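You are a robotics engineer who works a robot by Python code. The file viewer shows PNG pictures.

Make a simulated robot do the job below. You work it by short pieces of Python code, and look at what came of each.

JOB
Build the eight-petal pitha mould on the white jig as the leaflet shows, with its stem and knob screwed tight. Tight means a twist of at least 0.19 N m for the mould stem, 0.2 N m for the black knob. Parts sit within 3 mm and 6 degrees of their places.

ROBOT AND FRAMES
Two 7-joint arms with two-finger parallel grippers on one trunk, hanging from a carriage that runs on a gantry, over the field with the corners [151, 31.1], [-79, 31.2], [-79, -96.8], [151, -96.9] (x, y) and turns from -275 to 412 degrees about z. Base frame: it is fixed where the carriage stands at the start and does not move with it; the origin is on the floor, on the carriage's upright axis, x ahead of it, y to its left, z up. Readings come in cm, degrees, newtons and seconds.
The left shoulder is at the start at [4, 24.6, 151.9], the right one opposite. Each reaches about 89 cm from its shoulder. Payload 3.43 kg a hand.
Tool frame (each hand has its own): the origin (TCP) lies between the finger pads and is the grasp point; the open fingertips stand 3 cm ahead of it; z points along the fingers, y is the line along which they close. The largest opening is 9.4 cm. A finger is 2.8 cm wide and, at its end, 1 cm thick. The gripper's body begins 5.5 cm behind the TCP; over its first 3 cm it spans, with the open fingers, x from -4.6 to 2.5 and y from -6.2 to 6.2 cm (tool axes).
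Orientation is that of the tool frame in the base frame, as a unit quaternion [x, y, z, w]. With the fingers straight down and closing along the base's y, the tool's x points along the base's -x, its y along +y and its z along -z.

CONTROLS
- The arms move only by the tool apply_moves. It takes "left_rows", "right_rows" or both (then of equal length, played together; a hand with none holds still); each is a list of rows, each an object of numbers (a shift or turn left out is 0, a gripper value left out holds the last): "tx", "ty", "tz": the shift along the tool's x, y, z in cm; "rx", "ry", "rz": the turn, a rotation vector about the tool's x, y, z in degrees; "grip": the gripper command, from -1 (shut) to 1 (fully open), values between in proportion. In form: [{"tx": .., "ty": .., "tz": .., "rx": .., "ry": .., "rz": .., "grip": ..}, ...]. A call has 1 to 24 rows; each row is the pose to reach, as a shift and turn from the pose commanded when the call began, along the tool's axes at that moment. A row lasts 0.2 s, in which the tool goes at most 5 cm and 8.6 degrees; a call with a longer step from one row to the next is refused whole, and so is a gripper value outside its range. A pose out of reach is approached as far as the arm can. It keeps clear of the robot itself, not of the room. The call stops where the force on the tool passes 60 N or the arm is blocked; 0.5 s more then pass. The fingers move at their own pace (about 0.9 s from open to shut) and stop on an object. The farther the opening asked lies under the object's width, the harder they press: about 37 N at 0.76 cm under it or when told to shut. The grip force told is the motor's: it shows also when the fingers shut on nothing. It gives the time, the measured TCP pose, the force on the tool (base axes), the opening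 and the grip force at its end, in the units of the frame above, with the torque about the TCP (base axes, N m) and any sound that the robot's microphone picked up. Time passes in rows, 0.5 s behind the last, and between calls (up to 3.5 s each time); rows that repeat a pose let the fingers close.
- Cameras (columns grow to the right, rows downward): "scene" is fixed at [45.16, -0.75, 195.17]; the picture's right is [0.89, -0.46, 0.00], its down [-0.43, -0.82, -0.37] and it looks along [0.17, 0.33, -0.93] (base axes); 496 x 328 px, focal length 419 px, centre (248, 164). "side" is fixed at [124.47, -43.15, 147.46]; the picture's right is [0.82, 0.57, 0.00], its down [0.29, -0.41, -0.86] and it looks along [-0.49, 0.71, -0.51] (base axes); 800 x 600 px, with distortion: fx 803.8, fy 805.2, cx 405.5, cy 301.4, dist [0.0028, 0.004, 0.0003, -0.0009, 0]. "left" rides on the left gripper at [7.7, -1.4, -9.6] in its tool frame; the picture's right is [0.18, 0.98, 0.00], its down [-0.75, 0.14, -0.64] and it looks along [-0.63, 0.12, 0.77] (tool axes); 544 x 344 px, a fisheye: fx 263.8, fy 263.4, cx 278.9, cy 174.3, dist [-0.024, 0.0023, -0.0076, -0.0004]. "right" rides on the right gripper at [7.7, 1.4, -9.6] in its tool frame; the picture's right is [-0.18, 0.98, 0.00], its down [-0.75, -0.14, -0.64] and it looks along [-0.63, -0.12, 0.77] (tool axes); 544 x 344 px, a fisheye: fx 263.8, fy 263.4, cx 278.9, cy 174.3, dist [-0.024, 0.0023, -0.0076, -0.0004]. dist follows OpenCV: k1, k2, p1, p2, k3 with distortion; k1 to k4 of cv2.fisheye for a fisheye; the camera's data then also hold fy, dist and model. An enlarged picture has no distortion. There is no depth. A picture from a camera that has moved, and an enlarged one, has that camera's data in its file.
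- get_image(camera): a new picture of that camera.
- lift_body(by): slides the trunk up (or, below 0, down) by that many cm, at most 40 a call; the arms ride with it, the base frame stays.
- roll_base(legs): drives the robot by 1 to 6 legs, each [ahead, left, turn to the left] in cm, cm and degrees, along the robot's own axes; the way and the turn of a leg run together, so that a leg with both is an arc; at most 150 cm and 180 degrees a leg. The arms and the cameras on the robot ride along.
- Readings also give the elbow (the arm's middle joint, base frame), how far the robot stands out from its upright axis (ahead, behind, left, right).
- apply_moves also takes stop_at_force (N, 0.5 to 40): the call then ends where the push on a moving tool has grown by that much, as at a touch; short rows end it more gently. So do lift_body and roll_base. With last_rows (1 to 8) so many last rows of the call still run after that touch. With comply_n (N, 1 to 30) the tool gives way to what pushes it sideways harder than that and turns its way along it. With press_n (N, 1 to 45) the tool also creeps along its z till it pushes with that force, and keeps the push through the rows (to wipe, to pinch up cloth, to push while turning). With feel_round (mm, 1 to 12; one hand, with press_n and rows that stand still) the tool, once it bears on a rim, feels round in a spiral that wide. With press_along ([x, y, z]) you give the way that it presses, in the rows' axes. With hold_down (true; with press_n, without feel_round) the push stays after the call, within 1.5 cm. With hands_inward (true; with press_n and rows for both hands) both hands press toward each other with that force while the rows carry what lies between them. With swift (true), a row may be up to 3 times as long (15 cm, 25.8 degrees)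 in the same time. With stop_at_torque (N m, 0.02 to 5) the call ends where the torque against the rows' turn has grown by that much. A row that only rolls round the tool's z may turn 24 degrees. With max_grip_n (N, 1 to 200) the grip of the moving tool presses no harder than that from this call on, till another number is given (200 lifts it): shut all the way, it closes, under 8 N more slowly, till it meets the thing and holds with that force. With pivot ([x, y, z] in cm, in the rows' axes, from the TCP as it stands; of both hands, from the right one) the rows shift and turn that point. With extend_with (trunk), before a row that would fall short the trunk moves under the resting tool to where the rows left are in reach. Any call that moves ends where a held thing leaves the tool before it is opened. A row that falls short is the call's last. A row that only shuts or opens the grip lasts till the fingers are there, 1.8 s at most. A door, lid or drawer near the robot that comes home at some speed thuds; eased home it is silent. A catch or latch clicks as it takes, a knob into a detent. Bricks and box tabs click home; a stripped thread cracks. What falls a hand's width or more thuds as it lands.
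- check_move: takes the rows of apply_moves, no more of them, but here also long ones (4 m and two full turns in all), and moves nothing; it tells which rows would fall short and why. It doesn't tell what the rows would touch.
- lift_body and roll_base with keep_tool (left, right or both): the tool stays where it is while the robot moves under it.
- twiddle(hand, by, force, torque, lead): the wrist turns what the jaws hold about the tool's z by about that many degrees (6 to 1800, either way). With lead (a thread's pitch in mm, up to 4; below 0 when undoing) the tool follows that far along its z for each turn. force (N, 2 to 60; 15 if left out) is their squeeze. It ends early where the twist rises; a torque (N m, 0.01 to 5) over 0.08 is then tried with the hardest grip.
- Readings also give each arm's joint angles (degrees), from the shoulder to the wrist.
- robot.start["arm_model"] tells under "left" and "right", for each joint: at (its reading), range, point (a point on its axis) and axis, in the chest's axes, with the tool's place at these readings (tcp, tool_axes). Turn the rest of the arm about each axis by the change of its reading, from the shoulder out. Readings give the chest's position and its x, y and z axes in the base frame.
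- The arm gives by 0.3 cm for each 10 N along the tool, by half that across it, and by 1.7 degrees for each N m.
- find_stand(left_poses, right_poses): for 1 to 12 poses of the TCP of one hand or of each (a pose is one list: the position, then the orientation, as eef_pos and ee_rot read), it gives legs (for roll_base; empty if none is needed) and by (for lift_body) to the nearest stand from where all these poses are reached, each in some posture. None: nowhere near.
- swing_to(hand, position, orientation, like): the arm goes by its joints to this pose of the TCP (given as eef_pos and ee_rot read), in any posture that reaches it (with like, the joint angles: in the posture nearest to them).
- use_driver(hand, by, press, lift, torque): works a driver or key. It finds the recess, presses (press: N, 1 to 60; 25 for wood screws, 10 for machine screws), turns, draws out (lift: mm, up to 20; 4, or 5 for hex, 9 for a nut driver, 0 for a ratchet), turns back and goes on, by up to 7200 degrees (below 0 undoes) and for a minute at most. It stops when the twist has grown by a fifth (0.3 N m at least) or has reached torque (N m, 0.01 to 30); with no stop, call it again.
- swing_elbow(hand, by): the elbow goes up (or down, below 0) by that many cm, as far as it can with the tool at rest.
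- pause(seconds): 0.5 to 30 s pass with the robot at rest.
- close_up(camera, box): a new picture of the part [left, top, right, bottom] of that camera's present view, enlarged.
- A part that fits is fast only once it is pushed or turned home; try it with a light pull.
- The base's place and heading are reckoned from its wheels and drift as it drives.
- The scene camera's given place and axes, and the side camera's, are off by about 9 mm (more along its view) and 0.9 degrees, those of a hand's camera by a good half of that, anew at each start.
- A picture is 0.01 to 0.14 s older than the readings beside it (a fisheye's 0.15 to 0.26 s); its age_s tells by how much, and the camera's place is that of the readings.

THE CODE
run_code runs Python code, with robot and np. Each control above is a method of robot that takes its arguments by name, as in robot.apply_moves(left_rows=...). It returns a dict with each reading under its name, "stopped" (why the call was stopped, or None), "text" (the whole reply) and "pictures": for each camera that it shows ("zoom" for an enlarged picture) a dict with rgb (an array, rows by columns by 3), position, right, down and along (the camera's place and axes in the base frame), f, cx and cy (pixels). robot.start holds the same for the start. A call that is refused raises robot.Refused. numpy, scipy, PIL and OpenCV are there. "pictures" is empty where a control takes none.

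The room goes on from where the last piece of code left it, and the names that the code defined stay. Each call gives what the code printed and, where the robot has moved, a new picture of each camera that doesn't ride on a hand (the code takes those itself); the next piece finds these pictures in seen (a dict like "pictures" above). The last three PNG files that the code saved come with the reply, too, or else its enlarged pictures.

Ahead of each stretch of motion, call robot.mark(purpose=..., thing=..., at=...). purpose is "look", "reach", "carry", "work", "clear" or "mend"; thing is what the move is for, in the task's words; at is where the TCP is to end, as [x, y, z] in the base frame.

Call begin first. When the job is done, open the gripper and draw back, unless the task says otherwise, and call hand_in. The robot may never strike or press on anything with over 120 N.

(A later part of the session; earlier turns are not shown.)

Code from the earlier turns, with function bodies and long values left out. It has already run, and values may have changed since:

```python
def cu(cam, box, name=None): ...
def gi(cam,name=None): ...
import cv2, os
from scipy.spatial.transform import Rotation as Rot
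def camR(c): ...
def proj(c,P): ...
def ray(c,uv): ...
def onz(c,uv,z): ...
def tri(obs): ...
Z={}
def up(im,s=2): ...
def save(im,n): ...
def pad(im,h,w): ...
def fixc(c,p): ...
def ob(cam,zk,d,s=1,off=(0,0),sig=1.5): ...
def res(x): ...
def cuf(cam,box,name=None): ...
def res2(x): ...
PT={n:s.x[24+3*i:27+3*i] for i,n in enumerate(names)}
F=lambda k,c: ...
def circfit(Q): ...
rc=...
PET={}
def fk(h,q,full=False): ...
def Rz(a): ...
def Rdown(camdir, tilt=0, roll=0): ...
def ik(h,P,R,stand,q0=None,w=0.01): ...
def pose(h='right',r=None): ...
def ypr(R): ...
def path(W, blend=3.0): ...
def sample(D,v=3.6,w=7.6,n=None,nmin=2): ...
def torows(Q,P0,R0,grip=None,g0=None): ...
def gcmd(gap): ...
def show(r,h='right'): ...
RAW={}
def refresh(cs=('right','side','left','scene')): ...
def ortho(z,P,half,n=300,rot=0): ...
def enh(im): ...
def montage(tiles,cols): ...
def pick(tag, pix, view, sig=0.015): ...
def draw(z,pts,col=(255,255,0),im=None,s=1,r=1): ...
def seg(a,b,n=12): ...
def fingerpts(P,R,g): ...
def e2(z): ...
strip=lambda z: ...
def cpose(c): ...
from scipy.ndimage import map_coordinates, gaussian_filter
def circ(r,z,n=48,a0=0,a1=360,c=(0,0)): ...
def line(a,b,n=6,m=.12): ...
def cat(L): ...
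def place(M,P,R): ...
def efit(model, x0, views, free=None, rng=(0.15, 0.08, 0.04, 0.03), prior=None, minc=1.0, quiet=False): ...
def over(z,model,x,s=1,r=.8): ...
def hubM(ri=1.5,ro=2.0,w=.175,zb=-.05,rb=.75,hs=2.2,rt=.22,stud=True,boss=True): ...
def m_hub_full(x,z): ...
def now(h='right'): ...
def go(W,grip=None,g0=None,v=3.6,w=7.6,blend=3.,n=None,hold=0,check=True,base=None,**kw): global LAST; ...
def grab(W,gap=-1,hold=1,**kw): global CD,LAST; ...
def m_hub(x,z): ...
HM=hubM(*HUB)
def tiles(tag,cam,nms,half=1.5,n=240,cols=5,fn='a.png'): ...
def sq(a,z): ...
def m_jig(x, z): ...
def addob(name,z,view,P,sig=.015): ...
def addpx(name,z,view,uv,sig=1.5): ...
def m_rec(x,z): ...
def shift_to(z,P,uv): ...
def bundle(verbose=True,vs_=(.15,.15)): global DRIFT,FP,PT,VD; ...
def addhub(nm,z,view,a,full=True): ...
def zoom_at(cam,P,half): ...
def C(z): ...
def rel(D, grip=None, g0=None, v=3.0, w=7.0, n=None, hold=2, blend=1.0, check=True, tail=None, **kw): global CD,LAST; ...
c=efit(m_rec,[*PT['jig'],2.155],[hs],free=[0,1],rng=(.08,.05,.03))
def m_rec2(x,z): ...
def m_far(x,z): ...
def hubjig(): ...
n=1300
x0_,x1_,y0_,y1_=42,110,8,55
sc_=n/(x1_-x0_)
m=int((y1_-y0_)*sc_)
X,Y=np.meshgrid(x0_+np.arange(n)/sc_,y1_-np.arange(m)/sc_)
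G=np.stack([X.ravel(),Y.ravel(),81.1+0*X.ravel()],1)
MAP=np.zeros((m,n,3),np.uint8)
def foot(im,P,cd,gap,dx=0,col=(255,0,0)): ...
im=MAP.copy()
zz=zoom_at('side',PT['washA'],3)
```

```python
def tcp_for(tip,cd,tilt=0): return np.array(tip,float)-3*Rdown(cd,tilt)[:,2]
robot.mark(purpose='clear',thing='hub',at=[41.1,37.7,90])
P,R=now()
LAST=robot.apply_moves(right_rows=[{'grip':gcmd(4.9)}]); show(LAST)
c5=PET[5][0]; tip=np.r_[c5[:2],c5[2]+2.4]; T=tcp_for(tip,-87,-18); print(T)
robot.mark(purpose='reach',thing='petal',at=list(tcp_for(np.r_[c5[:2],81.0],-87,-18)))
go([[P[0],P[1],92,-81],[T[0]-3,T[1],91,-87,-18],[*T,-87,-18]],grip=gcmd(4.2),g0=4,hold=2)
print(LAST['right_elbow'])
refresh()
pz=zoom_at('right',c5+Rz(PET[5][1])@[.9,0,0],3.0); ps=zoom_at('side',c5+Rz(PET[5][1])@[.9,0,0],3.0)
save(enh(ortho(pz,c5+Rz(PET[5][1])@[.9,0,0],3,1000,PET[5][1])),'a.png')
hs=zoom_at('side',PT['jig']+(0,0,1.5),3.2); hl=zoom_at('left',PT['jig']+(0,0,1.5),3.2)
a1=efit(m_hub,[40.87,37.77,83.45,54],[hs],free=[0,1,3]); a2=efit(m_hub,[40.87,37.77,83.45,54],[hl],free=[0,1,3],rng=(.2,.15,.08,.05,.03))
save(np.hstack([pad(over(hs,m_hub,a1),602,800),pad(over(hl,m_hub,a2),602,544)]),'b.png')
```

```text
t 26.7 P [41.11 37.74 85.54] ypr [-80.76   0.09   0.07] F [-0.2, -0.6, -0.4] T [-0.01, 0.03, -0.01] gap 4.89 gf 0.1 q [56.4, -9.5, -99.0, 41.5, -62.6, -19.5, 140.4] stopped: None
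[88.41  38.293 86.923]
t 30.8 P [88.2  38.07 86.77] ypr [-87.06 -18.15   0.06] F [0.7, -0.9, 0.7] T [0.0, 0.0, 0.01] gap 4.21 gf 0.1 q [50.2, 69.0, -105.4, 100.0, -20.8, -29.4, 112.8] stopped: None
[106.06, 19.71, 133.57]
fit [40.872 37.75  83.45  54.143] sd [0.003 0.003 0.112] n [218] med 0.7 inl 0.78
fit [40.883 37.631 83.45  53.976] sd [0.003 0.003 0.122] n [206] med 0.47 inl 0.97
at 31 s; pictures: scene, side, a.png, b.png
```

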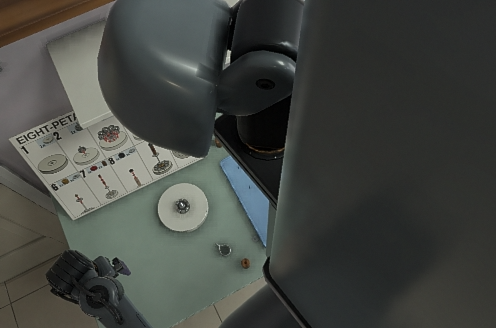

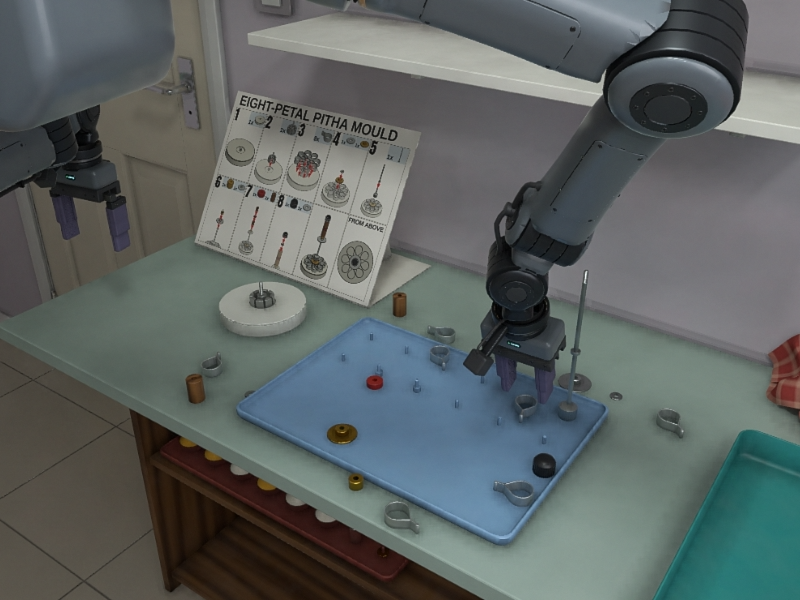

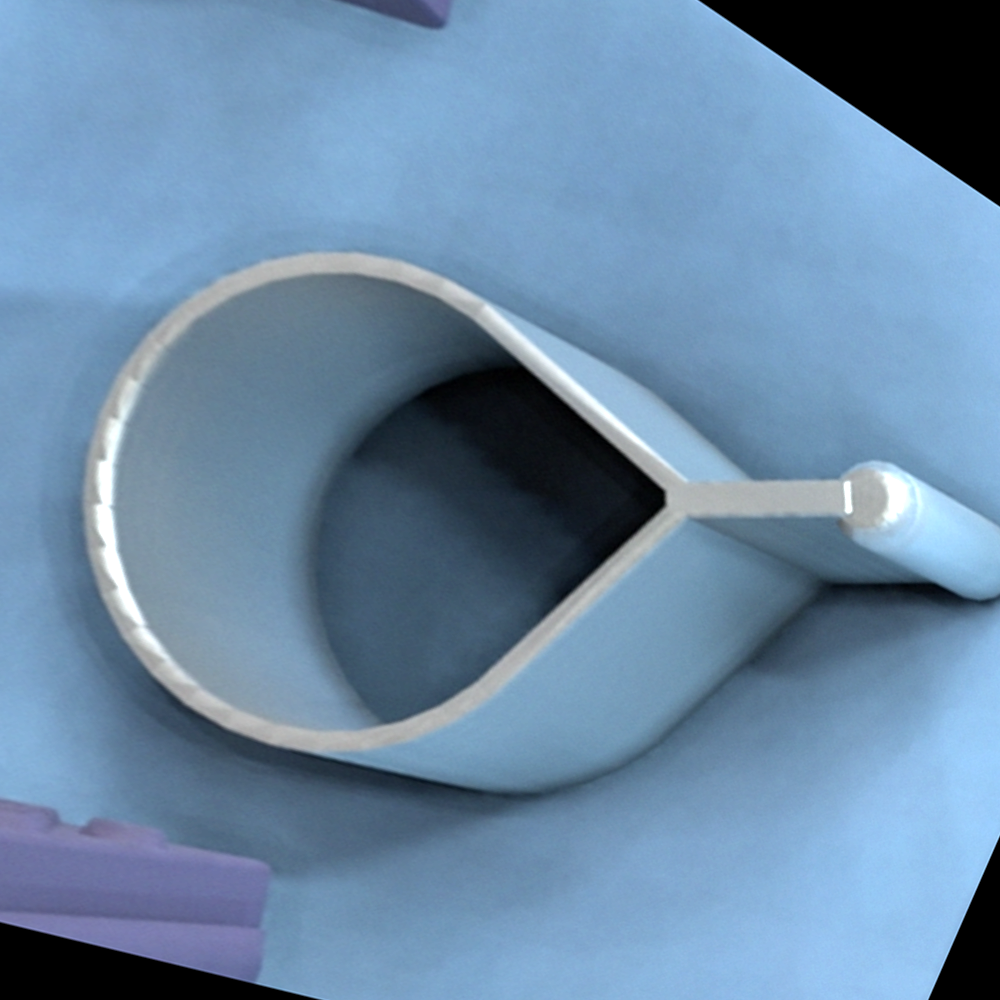

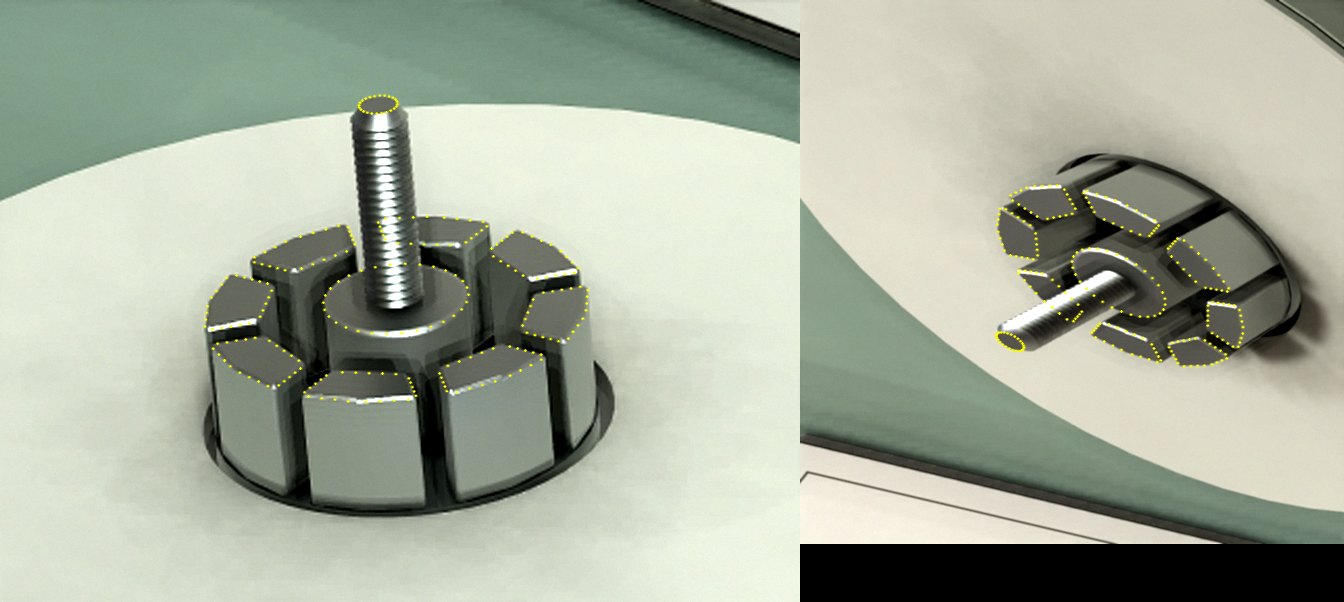

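```python
def petM(ro=1.47,ri=1.35,xj=2.08,xb=3.13,t=.1,rb=.15,xi=1.95):
    L=[]
    for sg in(1,-1):
        for r,J,n in((ro,np.array([xj,t]),8),(ri,np.array([xi,0.02]),8)):
            a=np.arctan2(J[1],J[0])+np.arccos(r/np.linalg.norm(J))
            L.append(line([r*np.cos(a),sg*r*np.sin(a),0],[J[0],sg*J[1],0],n,.1))
            if sg==1: L.append(circ(r,0,36,np.degrees(a),360-np.degrees(a)))
        L.append(line([xj,sg*t,0],[xb-.2,sg*t,0],9,.12))
    L.append(circ(rb,0,10,-110,110,c=(xb,0)))
    return cat(L)
def m_pet_full(x,z): return place(petM(*x[4:11]),x[:3],Rz(x[3]))
x=np.r_[c5,PET[5][1],1.47,1.35,2.08,3.13,.1,.15,1.95]
xs=efit(m_pet_full,x,[ps],free=[0,1,3],rng=(.12,.08,.05)); xs=efit(m_pet_full,xs,[ps],free=[0,1,3,4,5,6,7,8,9,10],rng=(.04,.03,.03))
xr=efit(m_pet_full,xs,[pz],free=[0,1,2,3],rng=(.2,.15,.1,.05,.03)); xr2=efit(m_pet_full,xr,[pz],free=[0,1,3,4,5,6,7,8,9,10],rng=(.04,.03,.03))
save(over(ps,m_pet_full,xs),'a.png'); save(over(pz,m_pet_full,xr2,2),'b.png'); print(cpose(RAW['right'])[0])
for k,i in(('p8',8),('p7',7)):
    efit(m_pet_full,efit(m_pet_full,np.r_[PET[i][0],PET[i][1],xs[4:]],[Z[k]],free=[0,1,3],rng=(.12,.08,.05),quiet=True),[Z[k]],free=[0,1,3,4,5,6,7,8,9,10],rng=(.04,.03,.03))
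```

```text
fit [ 88.326  39.202  81.669 -74.815   1.47    1.35    2.08    3.13    0.1     0.15    1.95 ] sd [0.004 0.004 0.117] n [132] med 1.3 inl 0.56
fit [ 88.305  39.233  81.669 -74.517   1.485   1.361   2.073   3.167   0.108   0.179   1.997] sd [0.003 0.004 0.077 0.003 0.003 0.02  0.014 0.003 0.006 0.011] n [127] med 0.25 inl 0.9
fit [ 88.317  39.204  81.774 -74.839   1.485   1.361   2.073   3.167   0.108   0.179   1.997] sd [0.003 0.014 0.016 0.083] n [124] med 0.29 inl 0.9
fit [ 88.316  39.204  81.774 -74.824   1.488   1.357   2.105   3.13    0.106   0.18    1.99 ] sd [0.002 0.004 0.078 0.003 0.003 0.012 0.01  0.003 0.007 0.01 ] n [130] med 0.26 inl 0.96
[88.452 38.067 86.651]
fit [85.467 12.73  81.047 -7.708  1.465  1.378  2.072  3.184  0.096  0.16   2.053] sd [0.004 0.003 0.095 0.004 0.004 0.016 0.012 0.003 0.007 0.017] n [123] med 0.51 inl 0.85
fit [  95.806   23.469   81.671 -169.816    1.463    1.376    2.116    3.167    0.112    0.163    1.99 ] sd [0.004 0.003 0.111 0.003 0.004 0.02  0.013 0.004 0.008 0.012] n [127] med 0.52 inl 0.85
at 31 s; pictures: a.png, b.png
```

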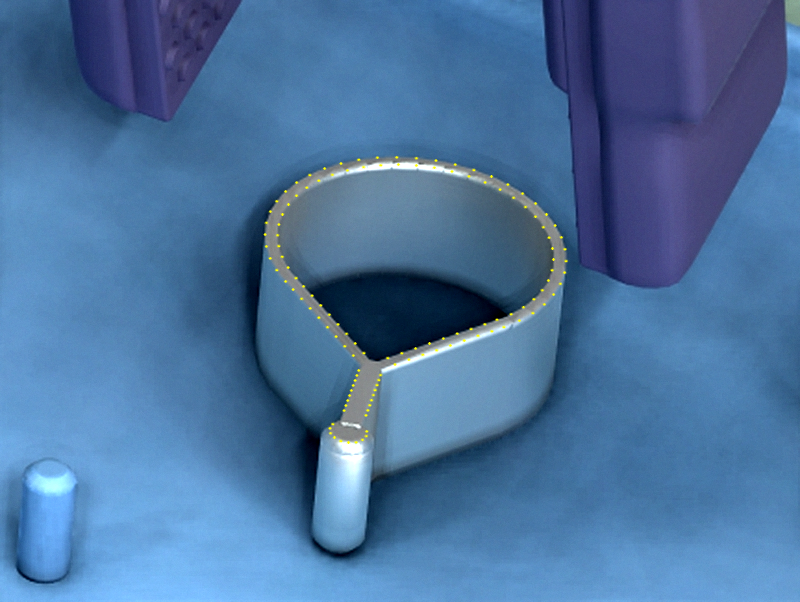

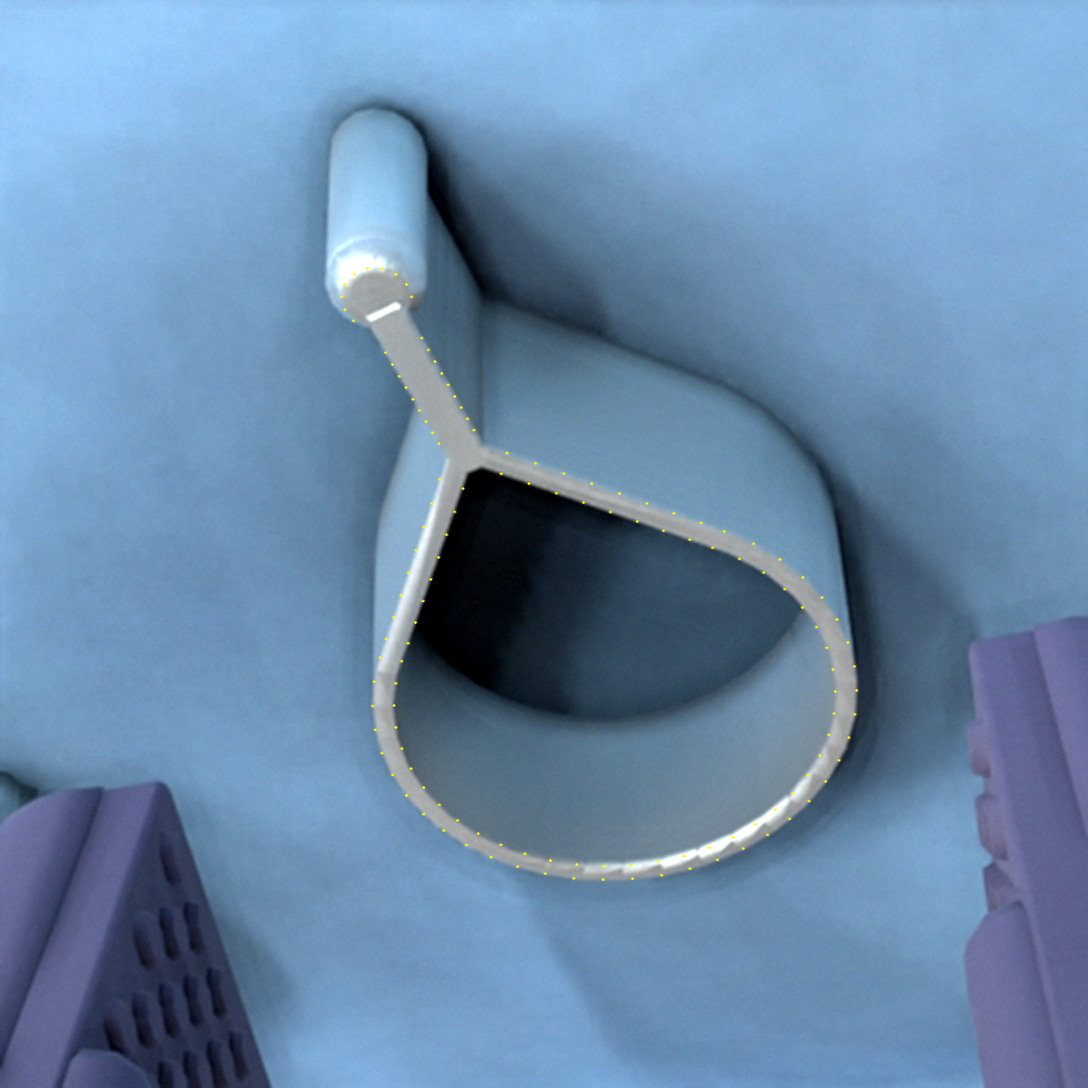

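```python
PM=petM(1.485,1.36,2.1,3.15,.106,.17,1.99)
def R6(x): return Rz(x[3])@Rot.from_euler('yx',x[4:6],degrees=True).as_matrix() if len(x)>4 else Rz(x[3])
def m_pet(x,z): return place(PM,x[:3],R6(x))
def fit_pet_table(i):
    RAW['right']=gi('right'); c_,t=PET[i]
    pz=zoom_at('right',c_+Rz(t)@[.9,0,0],3.1)
    x=efit(m_pet,[*c_,t],[pz],free=[0,1,3],rng=(.3,.2,.12),quiet=True); x=efit(m_pet,x,[pz],rng=(.1,.06,.04,.03))
    save(over(pz,m_pet,x),'a.png'); return x
def inhand(x):
    Pc,Rc=cpose(RAW['right']); return Rc.T@(x[:3]-Pc),Rc.T@R6(x)
def fit_pet_hand(IH,fn='a.png'):
    Pc,Rc=cpose(RAW['right']); P=Pc+Rc@IH[0]; R=Rc@IH[1]; e=Rot.from_matrix(R).as_euler('ZXY',degrees=True)
    pz=zoom_at('right',P+R@[.9,0,0],3.1); x0=np.r_[P,e[0],e[2],e[1]]
    x=efit(m_pet,x0,[pz],free=[0,1,3],rng=(.2,.12),quiet=True)
    x=efit(m_pet,x,[pz],rng=(.1,.06,.04,.03),prior=lambda y:(y[4:6]-x0[4:6])/2.)
    if fn: save(over(pz,m_pet,x),fn)
    return x,pz
x=fit_pet_table(5); Pc,Rc=cpose(RAW['right'])
d=np.r_[x[:2],x[2]-.65]-(Pc+3*Rc[:,2]); print(d)
rel([d],v=1.6,hold=1,tail=-1,max_grip_n=20)
RAW['right']=gi('right'); IH=inhand(x); x,pz=fit_pet_hand(IH); IH=inhand(x); print(IH[0])
```

```text
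fit [ 88.32   39.211  81.761 -74.862] sd [0.003 0.012 0.015 0.085] n [129] med 0.22 inl 0.9
[-0.091  0.218 -2.687]
t 33.4 P [88.38 38.34 84.05] ypr [-87.08 -18.15   0.22] F [0.4, -0.1, 0.1] T [0.01, -0.01, 0.0] gap 2.86 gf 17.0 q [48.6, 64.9, -107.2, 94.2, -17.3, -27.9, 112.4] stopped: None
["right joints allow a turn about the tool's z of: [70.0, -300.0]"]
fit [ 88.43   39.256  81.77  -74.898   0.237   0.464] sd [0.006 0.033 0.029 0.13  0.249 0.214] n [118] med 0.23 inl 0.94
[-0.08  -0.038  2.412]
at 33 s; pictures: scene, side, a.png
```

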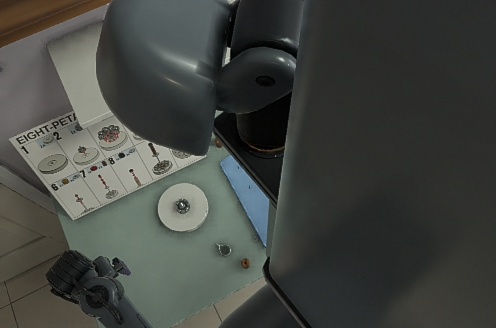

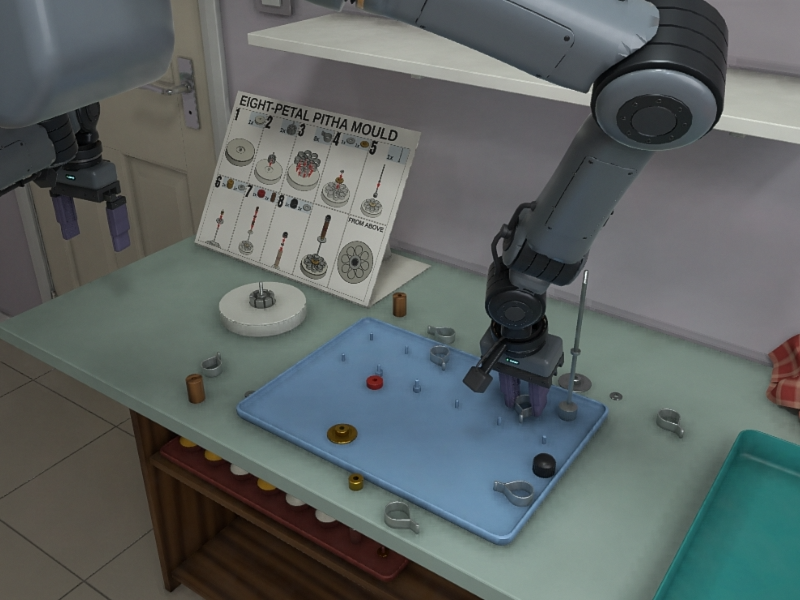

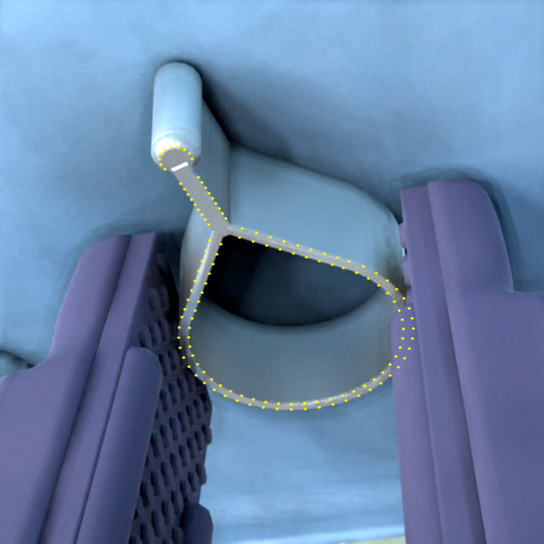

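```python
HR=np.array([41.09,37.68,83.65]); HYAW=54.1; RB=1.11   # hub in the right arm's readings
HREF={'side':np.array([40.872,37.75,83.45]),'left':np.array([40.883,37.631,83.45])}
def pet_target(tau,h,H=None):
    H=HR if H is None else H
    return H+Rz(tau)@[-(RB+3.15),0,0]+[0,0,1.4+h],Rz(tau)      # h: petal bottom over the teeth's top
def tool_for(P,R,IH,near):
    Rt=R@IH[1].T; y=ypr(Rt); y[0]+=360*round((near-y[0])/360); return np.r_[P-Rt@IH[0],y]
def fingers_block(X,cam,P,R,g):
    t=np.linspace(.02,9,70)[None,:,None]; d=cam-X; d/=np.linalg.norm(d,axis=1)[:,None]
    q=((X[:,None]+t*d[:,None])-P)@R; ay=np.abs(q[...,1])
    f=(np.abs(q[...,0])<1.5)&(q[...,2]<3.08)&(q[...,2]>-5.5)&(ay>g/2+np.where(q[...,2]<1.1,-.15,.08))&(ay<g/2+np.where(q[...,2]<1.2,1.7,1.15))
    b=(q[...,2]<-5.4)&(q[...,0]<2.5)&(q[...,0]>-4.6)&(ay<6.2)
    return (f|b).any(1)
def cyl_block(X,cam,c,r,z0,z1,rin=0):
    t=np.linspace(.12,7,140)[None,:,None]; d=cam-X; d/=np.linalg.norm(d,axis=1)[:,None]
    q=X[:,None]+t*d[:,None]; rr=np.hypot(q[...,0]-c[0],q[...,1]-c[1])
    return ((rr<r)&(rr>=rin)&(q[...,2]>z0)&(q[...,2]<z1)).any(1)
def pet_block(X,cam,P,R):
    t=np.linspace(.1,5,140)[None,:,None]; d=cam-X; d/=np.linalg.norm(d,axis=1)[:,None]
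    q=((X[:,None]+t*d[:,None])-P)@R; x_,y_=q[...,0],np.abs(q[...,1])
    ins=(np.hypot(x_,y_)<1.55)|((x_>0)&(x_<2.2)&(y_<(2.25-x_)*.95)&(x_>1))|((x_>2)&(x_<3.2)&(y_<.16))|(np.hypot(x_-3.15,y_)<.3)
    return (ins&(q[...,2]<0.03)&(q[...,2]>-1.45)).any(1)
def look_place(tau,IH):
    refresh(('right','side','left')); Pc,Rc=cpose(RAW['right']); g=LAST['right_finger_gap']
    xp,pz=fit_pet_hand(IH,None); IH=inhand(xp); Rp=R6(xp)
    hz=zoom_at('right',HR+(0,0,.6),3.0); cam=C(hz)['position']; X=place(HM,HR,Rz(HYAW))[0]
    mk=~(fingers_block(X,cam,Pc,Rc,g)|cyl_block(X,cam,HR,.36,HR[2],HR[2]+2.35)|pet_block(X,cam,xp[:3],Rp))
    Hm=(HM[0][mk],HM[1][mk]); mh=lambda x,z: place(Hm,x[:3],Rz(x[3]))
    xh=efit(mh,[*HR,HYAW],[hz],free=[0,1],rng=(.35,.25,.15),quiet=True); xh=efit(mh,xh,[hz],rng=(.1,.06,.04,.03))
    d0=xp[:3]-xh[:3]; dy=xp[3]-xh[3]+HYAW
    vs=[]; MK={}
    for cn in('side','left'):
        z=zoom_at(cn,HREF[cn]+d0+Rp@[1.6,0,-.6],3.8); vs.append(z); X=place(PM,HREF[cn]+d0,Rp)[0]; cm=C(z)['position']
        MK[cn]=~(fingers_block(X,cm,Pc-xh[:3]+HREF[cn],Rc,g)|cyl_block(X,cm,HREF[cn],.36,HREF[cn][2],HREF[cn][2]+2.45))
    def mj(x,z):
        if z is hz: return place(Hm,x[6:9],Rz(xh[3]))
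        if z is pz: return place(PM,x[6:9]+x[:3],Rz(xh[3]-HYAW)@R6(x[:6]))
        m=MK[z['cam']]; return place((PM[0][m],PM[1][m]),HREF[z['cam']]+x[:3],R6(x[:6]))
    x0=np.r_[d0,dy,xp[4:6],xh[:3]]
    xj=efit(mj,x0,[pz,hz]+vs,rng=(.08,.05,.04,.03),quiet=True)
    out=[]
    for nm,x in(('hand',x0),('all',xj)):
        Rp=R6(x[:6]); bb=x[:3]+Rp@[3.15,0,-1.4]; jb=x[:3]+Rp@[1.9,0,-1.4]; Rt=Rz(tau).T
        e=np.r_[(Rt@bb)[:2]+[RB,0],bb[2]]; ye=(x[3]-tau+180)%360-180
        print(nm,'bead err (inward,lateral,height)',e,'yaw err',round(ye,2),'pitch/roll',x[4:6].round(2),'ring bottom',round((x[:3]+Rp@[-1.4,0,-1.4])[2],3)); out.append((e,ye,x))
    print('hub seen',xh,'IH',IH[0],[int(m.sum()) for m in MK.values()],int(mk.sum()))
    save(np.vstack([np.hstack([over(pz,mj,xj),over(hz,mj,xj)]),np.hstack([over(vs[0],mj,xj)[29:573,128:672],over(vs[1],mj,xj)])]),'a.png')
    return out,IH,(Pc,Rc,xp)
def correct(out,tau,ctx,dz,use=1,level=True):
    # shift and turn that put the bead on its place; dz: how far down
    e,ye,x=out[use]; Pc,Rc,xp=ctx; bead=xp[:3]+R6(xp)@[3.15,0,-1.4]
    Rc_=Rz(-ye)@(R6(np.r_[x[:4],0,0])@R6(x[:6]).T if level else np.eye(3))
    Pn=bead+Rz(tau)@[-e[0],-e[1],0]+Rc_@(Pc-bead); dyp=ypr(Rc_@Rc)-ypr(Rc); dyp[0]=(dyp[0]+180)%360-180
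    return np.r_[Pn-Pc+[0,0,-dz],dyp]
tau=HYAW-135; W=tool_for(*pet_target(tau,.7),IH,-90); W[5]=0; print(W)
robot.mark(purpose='carry',thing='petal',at=list(W[:3]-(0,0,2)))
P,R=now(); y=ypr(R)
go([[P[0]-.5,P[1]-.3,90,y[0],y[1]],[W[0]+2,W[1],92,W[3],W[4]],W],hold=2); print(LAST['right_elbow'])
out,IH,ctx=look_place(tau,IH)
```

```text
[ 40.341  41.081  88.024 -93.218 -17.661   0.   ]
t 37.5 P [40.16 40.9  88.49] ypr [-92.79 -17.81  -0.52] F [-0.2, 0.0, 0.2] T [-0.02, 0.0, 0.02] gap 2.86 gf 18.7 q [51.6, -3.5, -88.0, 55.2, -57.2, -48.6, 147.4] stopped: None
[68.47, 28.46, 122.73]
fit [ 40.237  41.635  86.253 -80.251  -0.481  -0.892] sd [0.011 0.037 0.034 0.186 0.299 0.294] n [107] med 0.49 inl 0.86
fit [40.997 37.777 83.579 53.966] sd [0.004 0.008 0.014 0.089] n [194] med 0.46 inl 0.89
hand bead err (inward,lateral,height) [ 0.342 -0.118  1.301] yaw err 0.78 pitch/roll [-0.48 -0.89] ring bottom 1.263
all bead err (inward,lateral,height) [ 0.309 -0.1    1.259] yaw err 0.69 pitch/roll [-0.45 -0.7 ] ring bottom 1.223
hub seen [40.997 37.777 83.579 53.966] IH [0.015 0.    2.246] [72, 82] 209
at 38 s; pictures: scene, side, a.png
```

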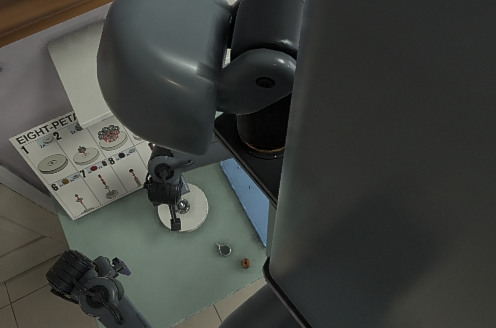

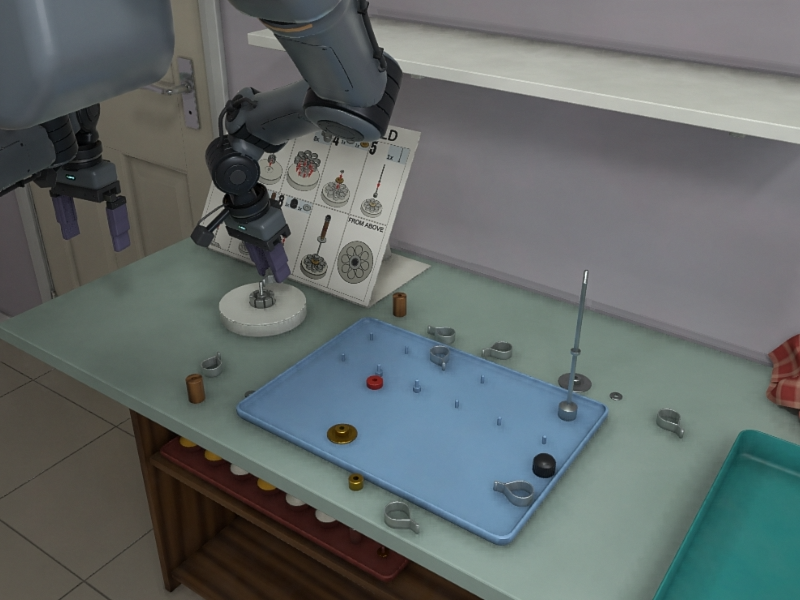

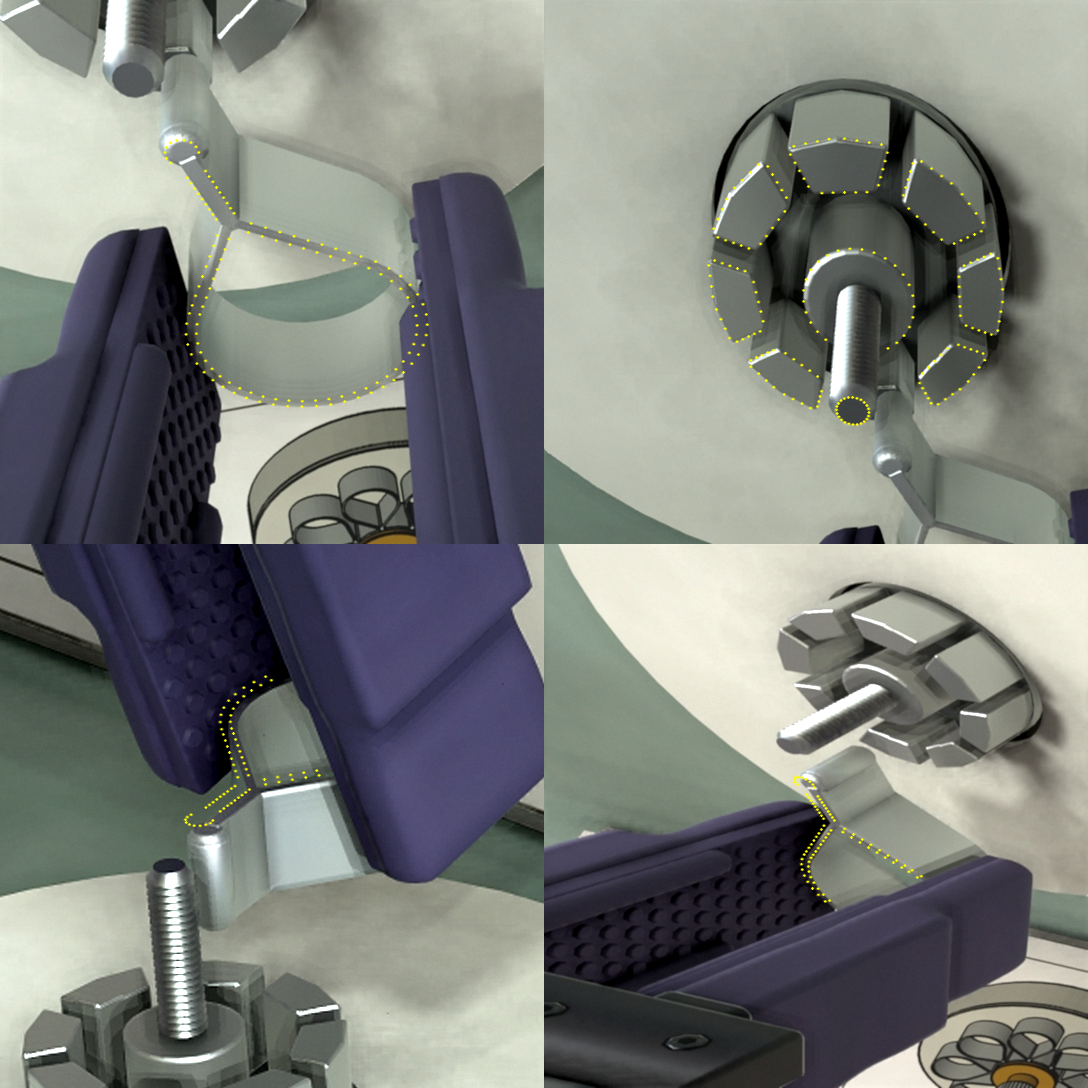

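```python
def look_place(tau,IH):
    refresh(('right','side','left')); Pc,Rc=cpose(RAW['right']); g=LAST['right_finger_gap']
    P=Pc+Rc@IH[0]; Rp=Rc@IH[1]; e=Rot.from_matrix(Rp).as_euler('ZXY',degrees=True); xp=np.r_[P,e[0],e[2],e[1]]
    pz=zoom_at('right',P+Rp@[.9,0,0],3.1)
    def vmask(z,M,P_,R_,H,off):
        X=place(M,P_,R_)[0]; cm=C(z)['position']
        return ~(fingers_block(X,cm,Pc+off,Rc,g)|cyl_block(X,cm,H,.36,H[2],H[2]+2.35))
    hz=zoom_at('right',HR+(0,0,.6),3.0); X=place(HM,HR,Rz(HYAW))[0]
    mk=vmask(hz,HM,HR,Rz(HYAW),HR,0)&~pet_block(X,C(hz)['position'],xp[:3],Rp)
    Hm=(HM[0][mk],HM[1][mk]); mh=lambda x,z: place(Hm,x[:3],Rz(x[3]))
    best=None
    xh=efit(mh,[*HR,HYAW],[hz],free=[0,1],rng=(.35,.25,.15),quiet=True); xh=efit(mh,xh,[hz],rng=(.1,.06,.04,.03))
    mp=vmask(pz,PM,xp[:3],Rp,xh[:3],0); Pm=(PM[0][mp],PM[1][mp])
    xp=efit(lambda x,z:place(Pm,x[:3],R6(x)),xp,[pz],free=[0,1,3],rng=(.08,.05,.03)); Rp=R6(xp)
    d0=xp[:3]-xh[:3]; dy=xp[3]-xh[3]+HYAW; vs=[]; MK={}
    for cn in('side','left'):
        z=zoom_at(cn,HREF[cn]+d0+Rp@[1.6,0,-.6],3.8); vs.append(z); MK[cn]=vmask(z,PM,HREF[cn]+d0,Rp,HREF[cn],HREF[cn]-xh[:3])
    def mj(x,z):
        if z is hz: return place(Hm,x[6:9],Rz(xh[3]))
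        if z is pz: return place(Pm,x[6:9]+x[:3],Rz(xh[3]-HYAW)@R6(x[:6]))
        m=MK[z['cam']]; return place((PM[0][m],PM[1][m]),HREF[z['cam']]+x[:3],R6(x[:6]))
    x0=np.r_[d0,dy,xp[4:6],xh[:3]]
    xj=efit(mj,x0,[pz,hz]+vs,rng=(.08,.06,.05,.04,.03),prior=lambda y:np.r_[(y[4:6]-x0[4:6])/.5,(y[2]-x0[2])/.05])
    out=[]
    for nm,x in(('hand',x0),('all',xj)):
        Rp=R6(x[:6]); bb=x[:3]+Rp@[3.15,0,-1.4]; Rt=Rz(tau).T
        e=np.r_[(Rt@bb)[:2]+[RB,0],bb[2]]; ye=(x[3]-tau+180)%360-180
        print(nm,'bead err (inward,lateral,height)',e,'yaw err',round(ye,2),'pitch/roll',x[4:6].round(2),'ring bottom',round((x[:3]+Rp@[-1.4,0,-1.4])[2],3)); out.append((e,ye,x))
    print('hub seen',xh,'IH',inhand(xp)[0],[int(m.sum()) for m in MK.values()],int(mk.sum()))
    save(np.vstack([np.hstack([over(pz,mj,xj),over(hz,mj,xj)]),np.hstack([over(vs[0],mj,xj)[29:573,128:672],over(vs[1],mj,xj)])]),'a.png')
    return out,IH,(Pc,Rc,xp)
IH=(np.array([-.08,-.038,2.412]),Rdown(-87.08,-18.1,.1).T@Rz(-74.9))
out,IH,ctx=look_place(tau,IH)
```

```text
fit [40.998 37.776 83.581 53.97 ] sd [0.004 0.007 0.013 0.091] n [195] med 0.47 inl 0.89
fit [ 40.283  41.767  86.124 -80.651  -0.221  -0.676] sd [0.005 0.005 0.161] n [100] med 0.73 inl 0.89
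fit [ -0.716   3.988   2.531 -79.948   0.176   0.214  40.992  37.765  83.605] sd [0.004 0.004 0.004 0.131 0.126 0.232 0.004 0.007 0.011] n [97, 191, 66, 62] med 0.52 inl 0.9
hand bead err (inward,lateral,height) [ 0.212 -0.07   1.156] yaw err 0.38 pitch/roll [-0.22 -0.68] ring bottom 1.138
all bead err (inward,lateral,height) [ 0.204 -0.019  1.121] yaw err 0.95 pitch/roll [0.18 0.21] ring bottom 1.135
hub seen [40.998 37.776 83.581 53.97 ] IH [-0.074 -0.04   2.41 ] [72, 80] 209
at 38 s; pictures: a.png
```

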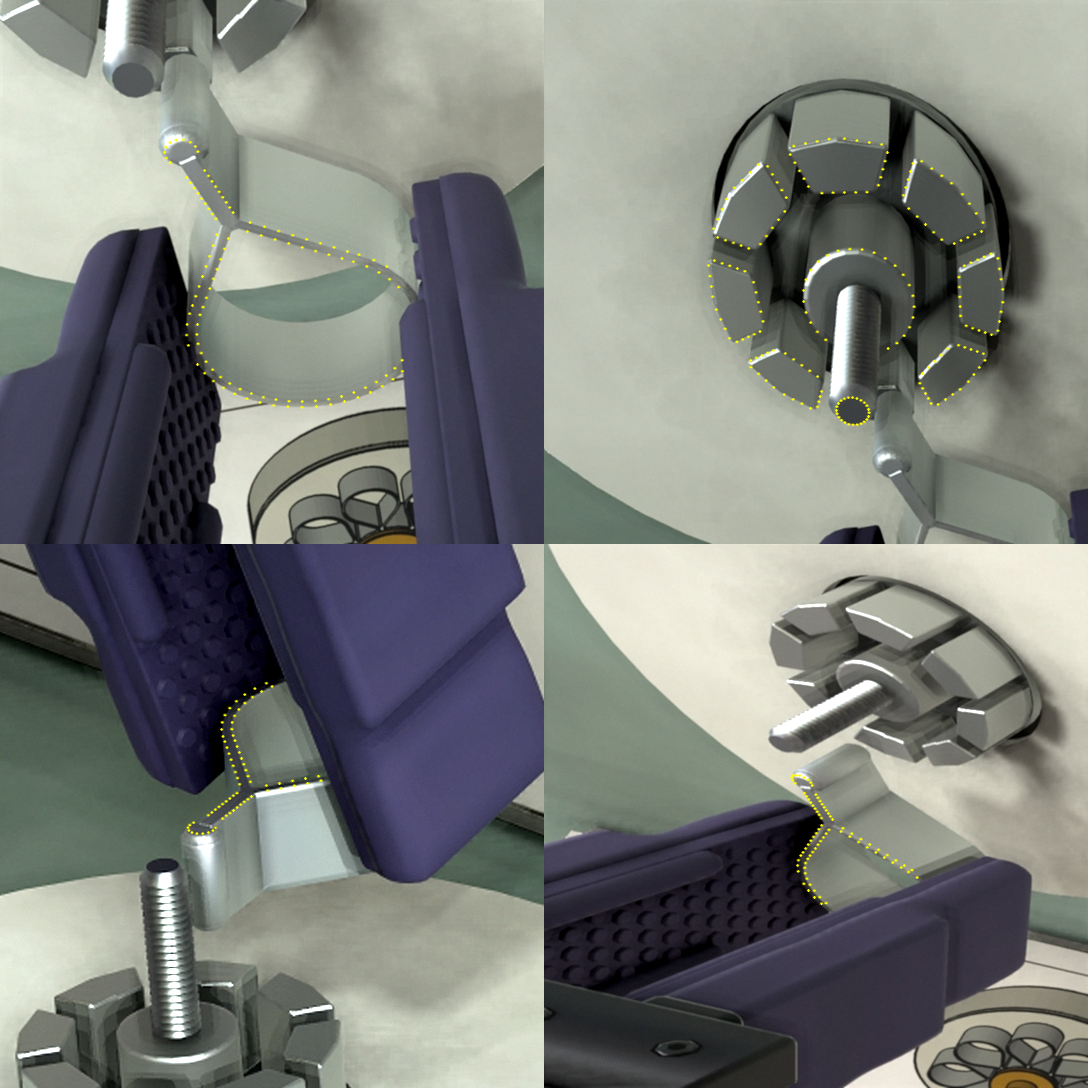

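```python
def avg(out):
    return [(np.mean([o[0] for o in out],0),np.mean([o[1] for o in out]),np.mean([o[2] for o in out],0))]*2
o=avg(out); d=correct(o,tau,ctx,o[0][0][2]-.25); print(d)
rel([d]); out,IH,ctx=look_place(tau,IH)
```

```text
[ 0.024  0.215 -0.888 -0.665 -0.072  0.221]
t 38.5 P [40.16 41.07 87.48] ypr [-93.69 -17.66   0.  ] F [-0.3, -0.3, 0.2] T [-0.04, 0.03, 0.0] gap 2.86 gf 19.0 q [51.1, -4.7, -88.3, 52.0, -55.7, -47.9, 146.2] stopped: None
["right joints allow a turn about the tool's z of: [120.0, -360.0]"]
fit [41.064 37.711 83.452 54.018] sd [0.004 0.007 0.012 0.1  ] n [180] med 0.33 inl 0.91
fit [ 40.322  41.961  85.107 -81.147  -0.524  -0.246] sd [0.005 0.004 0.165] n [98] med 0.68 inl 0.93
fit [ -0.741   4.203   1.686 -81.323  -0.362   0.011  41.056  37.7    83.476] sd [0.004 0.005 0.005 0.129 0.119 0.182 0.004 0.006 0.011] n [96, 184, 47, 70] med 0.51 inl 0.89
hand bead err (inward,lateral,height) [-0.041 -0.075  0.283] yaw err -0.17 pitch/roll [-0.52 -0.25] ring bottom 0.242
all bead err (inward,lateral,height) [ 0.002 -0.09   0.306] yaw err -0.42 pitch/roll [-0.36  0.01] ring bottom 0.277
hub seen [41.064 37.711 83.452 54.018] IH [-0.073 -0.03   2.41 ] [71, 82] 200
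at 38 s; pictures: scene, side, a.png
```

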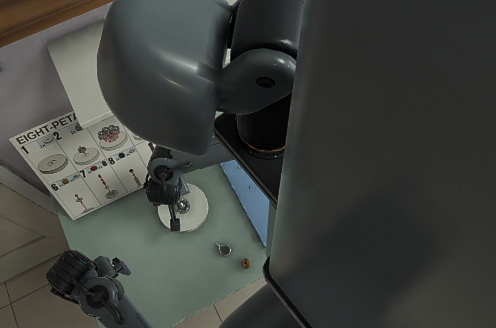

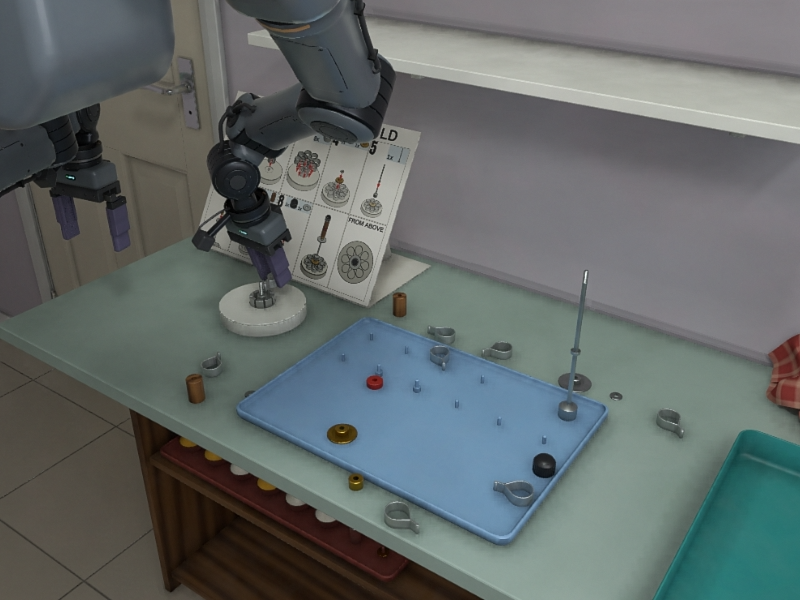

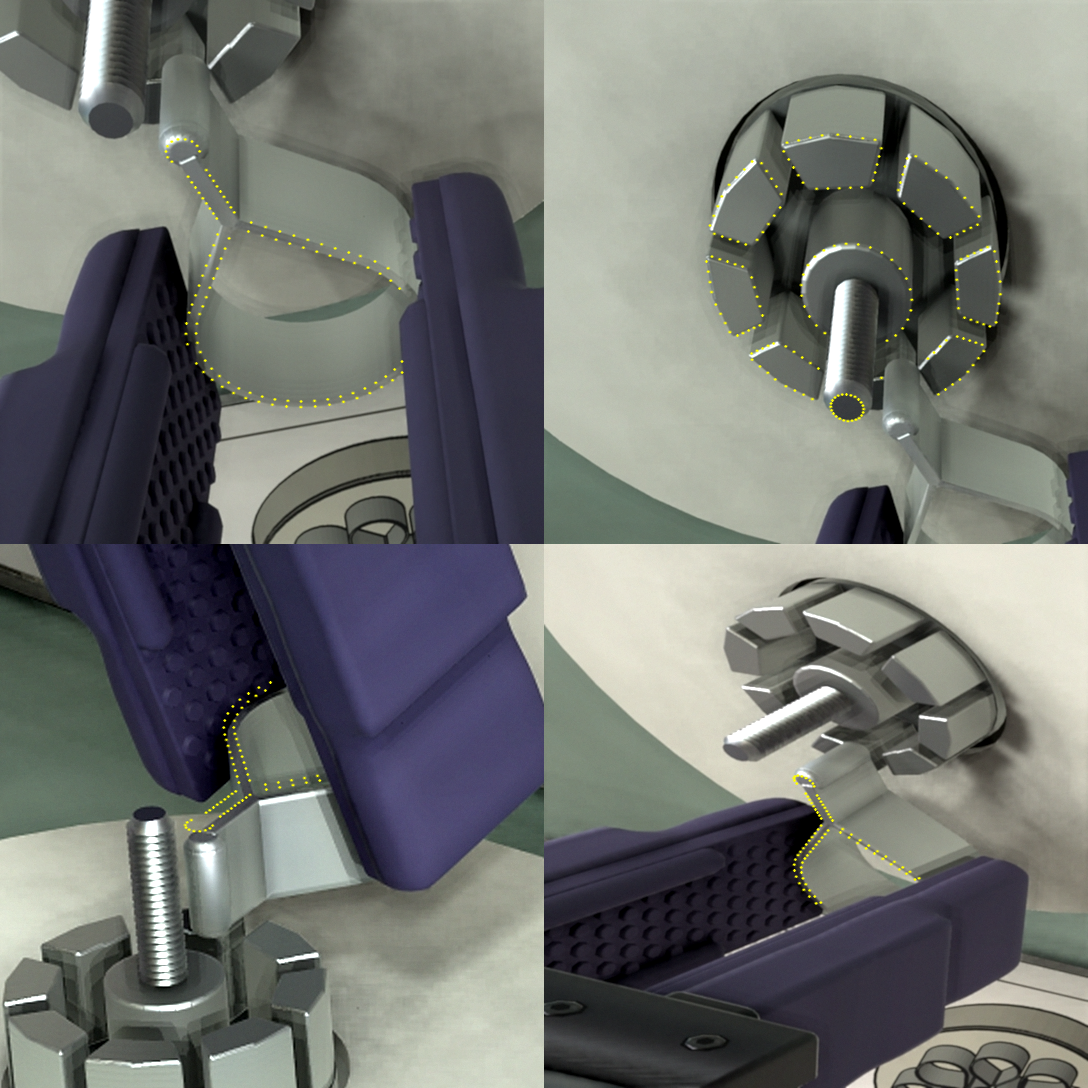

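```python
def search(z,Pm,Tm,rng):
    # best image shift of a projected outline, by the gradient across it
    c=C(z); im=gaussian_filter(z['rgb'].astype(float),(1.2,1.2,0)); gy,gx=np.gradient(im,axis=(0,1))
    u=proj(c,Pm); t=proj(c,Pm+.01*Tm)-u; t/=np.linalg.norm(t,axis=1)[:,None]; nr=t[:,::-1]*[1,-1]
    k=int(rng*c['f']/np.mean((Pm-c['position'])@camR(c)[2]))+1; s=np.arange(-k,k+1); H,W=im.shape[:2]
    X=np.clip(np.round(u[:,0,None,None]+s[None,None,:]).astype(int),0,W-1); Y=np.clip(np.round(u[:,1,None,None]+s[None,:,None]).astype(int),0,H-1)
    X,Y=np.broadcast_arrays(X,Y)
    a=np.linalg.norm(gx[Y,X]*nr[:,0,None,None,None]+gy[Y,X]*nr[:,1,None,None,None],axis=-1); b=np.linalg.norm(gx[Y,X]*t[:,0,None,None,None]+gy[Y,X]*t[:,1,None,None,None],axis=-1)
    sc=(np.sqrt(a)-np.sqrt(b)).mean(0); j=np.unravel_index(sc.argmax(),sc.shape)
    return np.array([s[j[1]],s[j[0]]],float),sc.max()
def fit2d(z,M,P,R,rng=.3,yaw=False):
    # slide the model across the line of sight till it fits; gives the new origin
    c=C(z); Pm,Tm=place(M,P,R); sh,sc=search(z,Pm,Tm,rng); m=Pm.mean(0); dist=np.linalg.norm(m-c['position'])
    P1=P+(c['position']+ray(c,proj(c,m)[0]+sh)*dist-m); d=(m-c['position'])/dist; e1=np.cross(d,[0,0,1]); e1/=np.linalg.norm(e1); e2_=np.cross(d,e1)
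    mod=lambda x,z_:place(M,P1+x[0]*e1+x[1]*e2_,Rz(x[2])@R)
    x=efit(mod,[0,0,0],[z],free=[0,1,2] if yaw else [0,1],rng=(.03,.025),quiet=True)
    return P1+x[0]*e1+x[1]*e2_,d,x[2],sc
def sub(M,m): return M[0][m],M[1][m]
PLACED=[]
def look_place(tau,IH,wz=.06):
    refresh(('right','side','left')); Pc,Rc=cpose(RAW['right']); g=LAST['right_finger_gap']
    P=Pc+Rc@IH[0]; Rp=Rc@IH[1]; pz=zoom_at('right',P+Rp@[.9,0,0],3.1)
    def vmask(z,M,P_,R_,H,off,pet=None):
        X=place(M,P_,R_)[0]; cm=C(z)['position']
        b=fingers_block(X,cm,Pc+off,Rc,g)|cyl_block(X,cm,H,.36,H[2],H[2]+2.35)
        if pet is not None: b|=pet_block(X,cm,pet,Rp)
        return ~b
    hz=zoom_at('right',HR+(0,0,.6),3.0); Hm=sub(HM,vmask(hz,HM,HR,Rz(HYAW),HR,0,P)); mh=lambda x,z: place(Hm,x[:3],Rz(x[3]))
    H0=fit2d(hz,Hm,HR,Rz(HYAW),.6)[0]; Hm=sub(HM,vmask(hz,HM,H0,Rz(HYAW),H0,0,P))
    xh=efit(mh,[*H0,HYAW],[hz],rng=(.08,.06,.04,.03))
    Pm=sub(PM,vmask(pz,PM,P,Rp,xh[:3],0)); P,dr,dyaw,sc=fit2d(pz,Pm,P,Rp,.15,True); Rp=Rz(dyaw)@Rp
    d0=P-xh[:3]; ims=[draw(e2(pz),place(Pm,P,Rp)[0],r=.8),over(hz,mh,xh)]
    Rrel=Rz(HYAW-xh[3])@Rp; rays=[(d0,dr,.02)]
    for cn in('side','left'):
        z=zoom_at(cn,HREF[cn]+d0*[1,1,0]*.5+[0,0,1.],4.2); Hs=sub(HM,vmask(z,HM,HREF[cn],Rz(HYAW),HREF[cn],HREF[cn]-xh[:3],HREF[cn]+d0))
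        Hc=fit2d(z,Hs,HREF[cn],Rz(HYAW),.12)[0] if len(Hs[0])>50 else HREF[cn]
        Ps=sub(PM,vmask(z,PM,Hc+d0,Rrel,Hc,Hc-xh[:3])); im=draw(e2(z),place(Hs,Hc,Rz(HYAW))[0],(0,255,255),r=.7)
        if len(Ps[0])>25:
            Pq,dd,_,sc=fit2d(z,Ps,Hc+d0,Rrel,.25); rays.append((Pq-Hc,dd,.025)); im=draw(z,place(Ps,Pq,Rrel)[0],im=im,r=.7)
            print(' ',cn,'hub shift',Hc-HREF[cn],'petal vs hand camera',Pq-Hc-d0,'n',len(Ps[0]),'score',round(sc,2))
        ims.append(im[29:573,128:672] if cn=='side' else im)
    A=np.outer(dr,dr)/wz**2; b=A@d0
    for p,d,s_ in rays: M=(np.eye(3)-np.outer(d,d))/s_**2; A=A+M; b=b+M@p
    d1=np.linalg.solve(A,b); out=[]; e_=Rot.from_matrix(Rrel).as_euler('ZXY',degrees=True)
    for nm,d in(('hand',d0),('all',d1)):
        bb=d+Rrel@[3.15,0,-1.4]; e=np.r_[(Rz(tau).T@bb)[:2]+[RB,0],bb[2]]; ye=(e_[0]-tau+180)%360-180
        print(nm,'bead err (inward,lateral,height)',e,'yaw err',round(ye,2),'pitch/roll',e_[[2,1]].round(2)); out.append((e,ye,np.r_[d,e_[0],e_[2],e_[1]]))
    e_=Rot.from_matrix(Rp).as_euler('ZXY',degrees=True); xp=np.r_[P,e_[0],e_[2],e_[1]]
    print('hub seen',xh,'IH',inhand(xp)[0],'turned in hand',round(dyaw,2))
    save(np.vstack([np.hstack(ims[:2]),np.hstack(ims[2:])]),'a.png')
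    return out,IH,(Pc,Rc,xp)
out,IH,ctx=look_place(tau,IH)
```

```text
fit [41.063 37.711 83.451 54.049] sd [0.004 0.007 0.012 0.099] n [182] med 0.4 inl 0.92
  side hub shift [ 0.002 -0.004 -0.008] petal vs hand camera [ 0.026 -0.048 -0.098] n 71 score 2.05
  left hub shift [ 0.018 -0.02  -0.001] petal vs hand camera [ 0.008 -0.013 -0.007] n 82 score 2.31
hand bead err (inward,lateral,height) [-0.045 -0.078  0.28 ] yaw err -0.29 pitch/roll [-0.52 -0.25]
all bead err (inward,lateral,height) [-0.042 -0.063  0.235] yaw err -0.29 pitch/roll [-0.52 -0.25]
hub seen [41.063 37.711 83.451 54.049] IH [-0.076 -0.033  2.415] turned in hand 0.23
at 38 s; pictures: a.png
```

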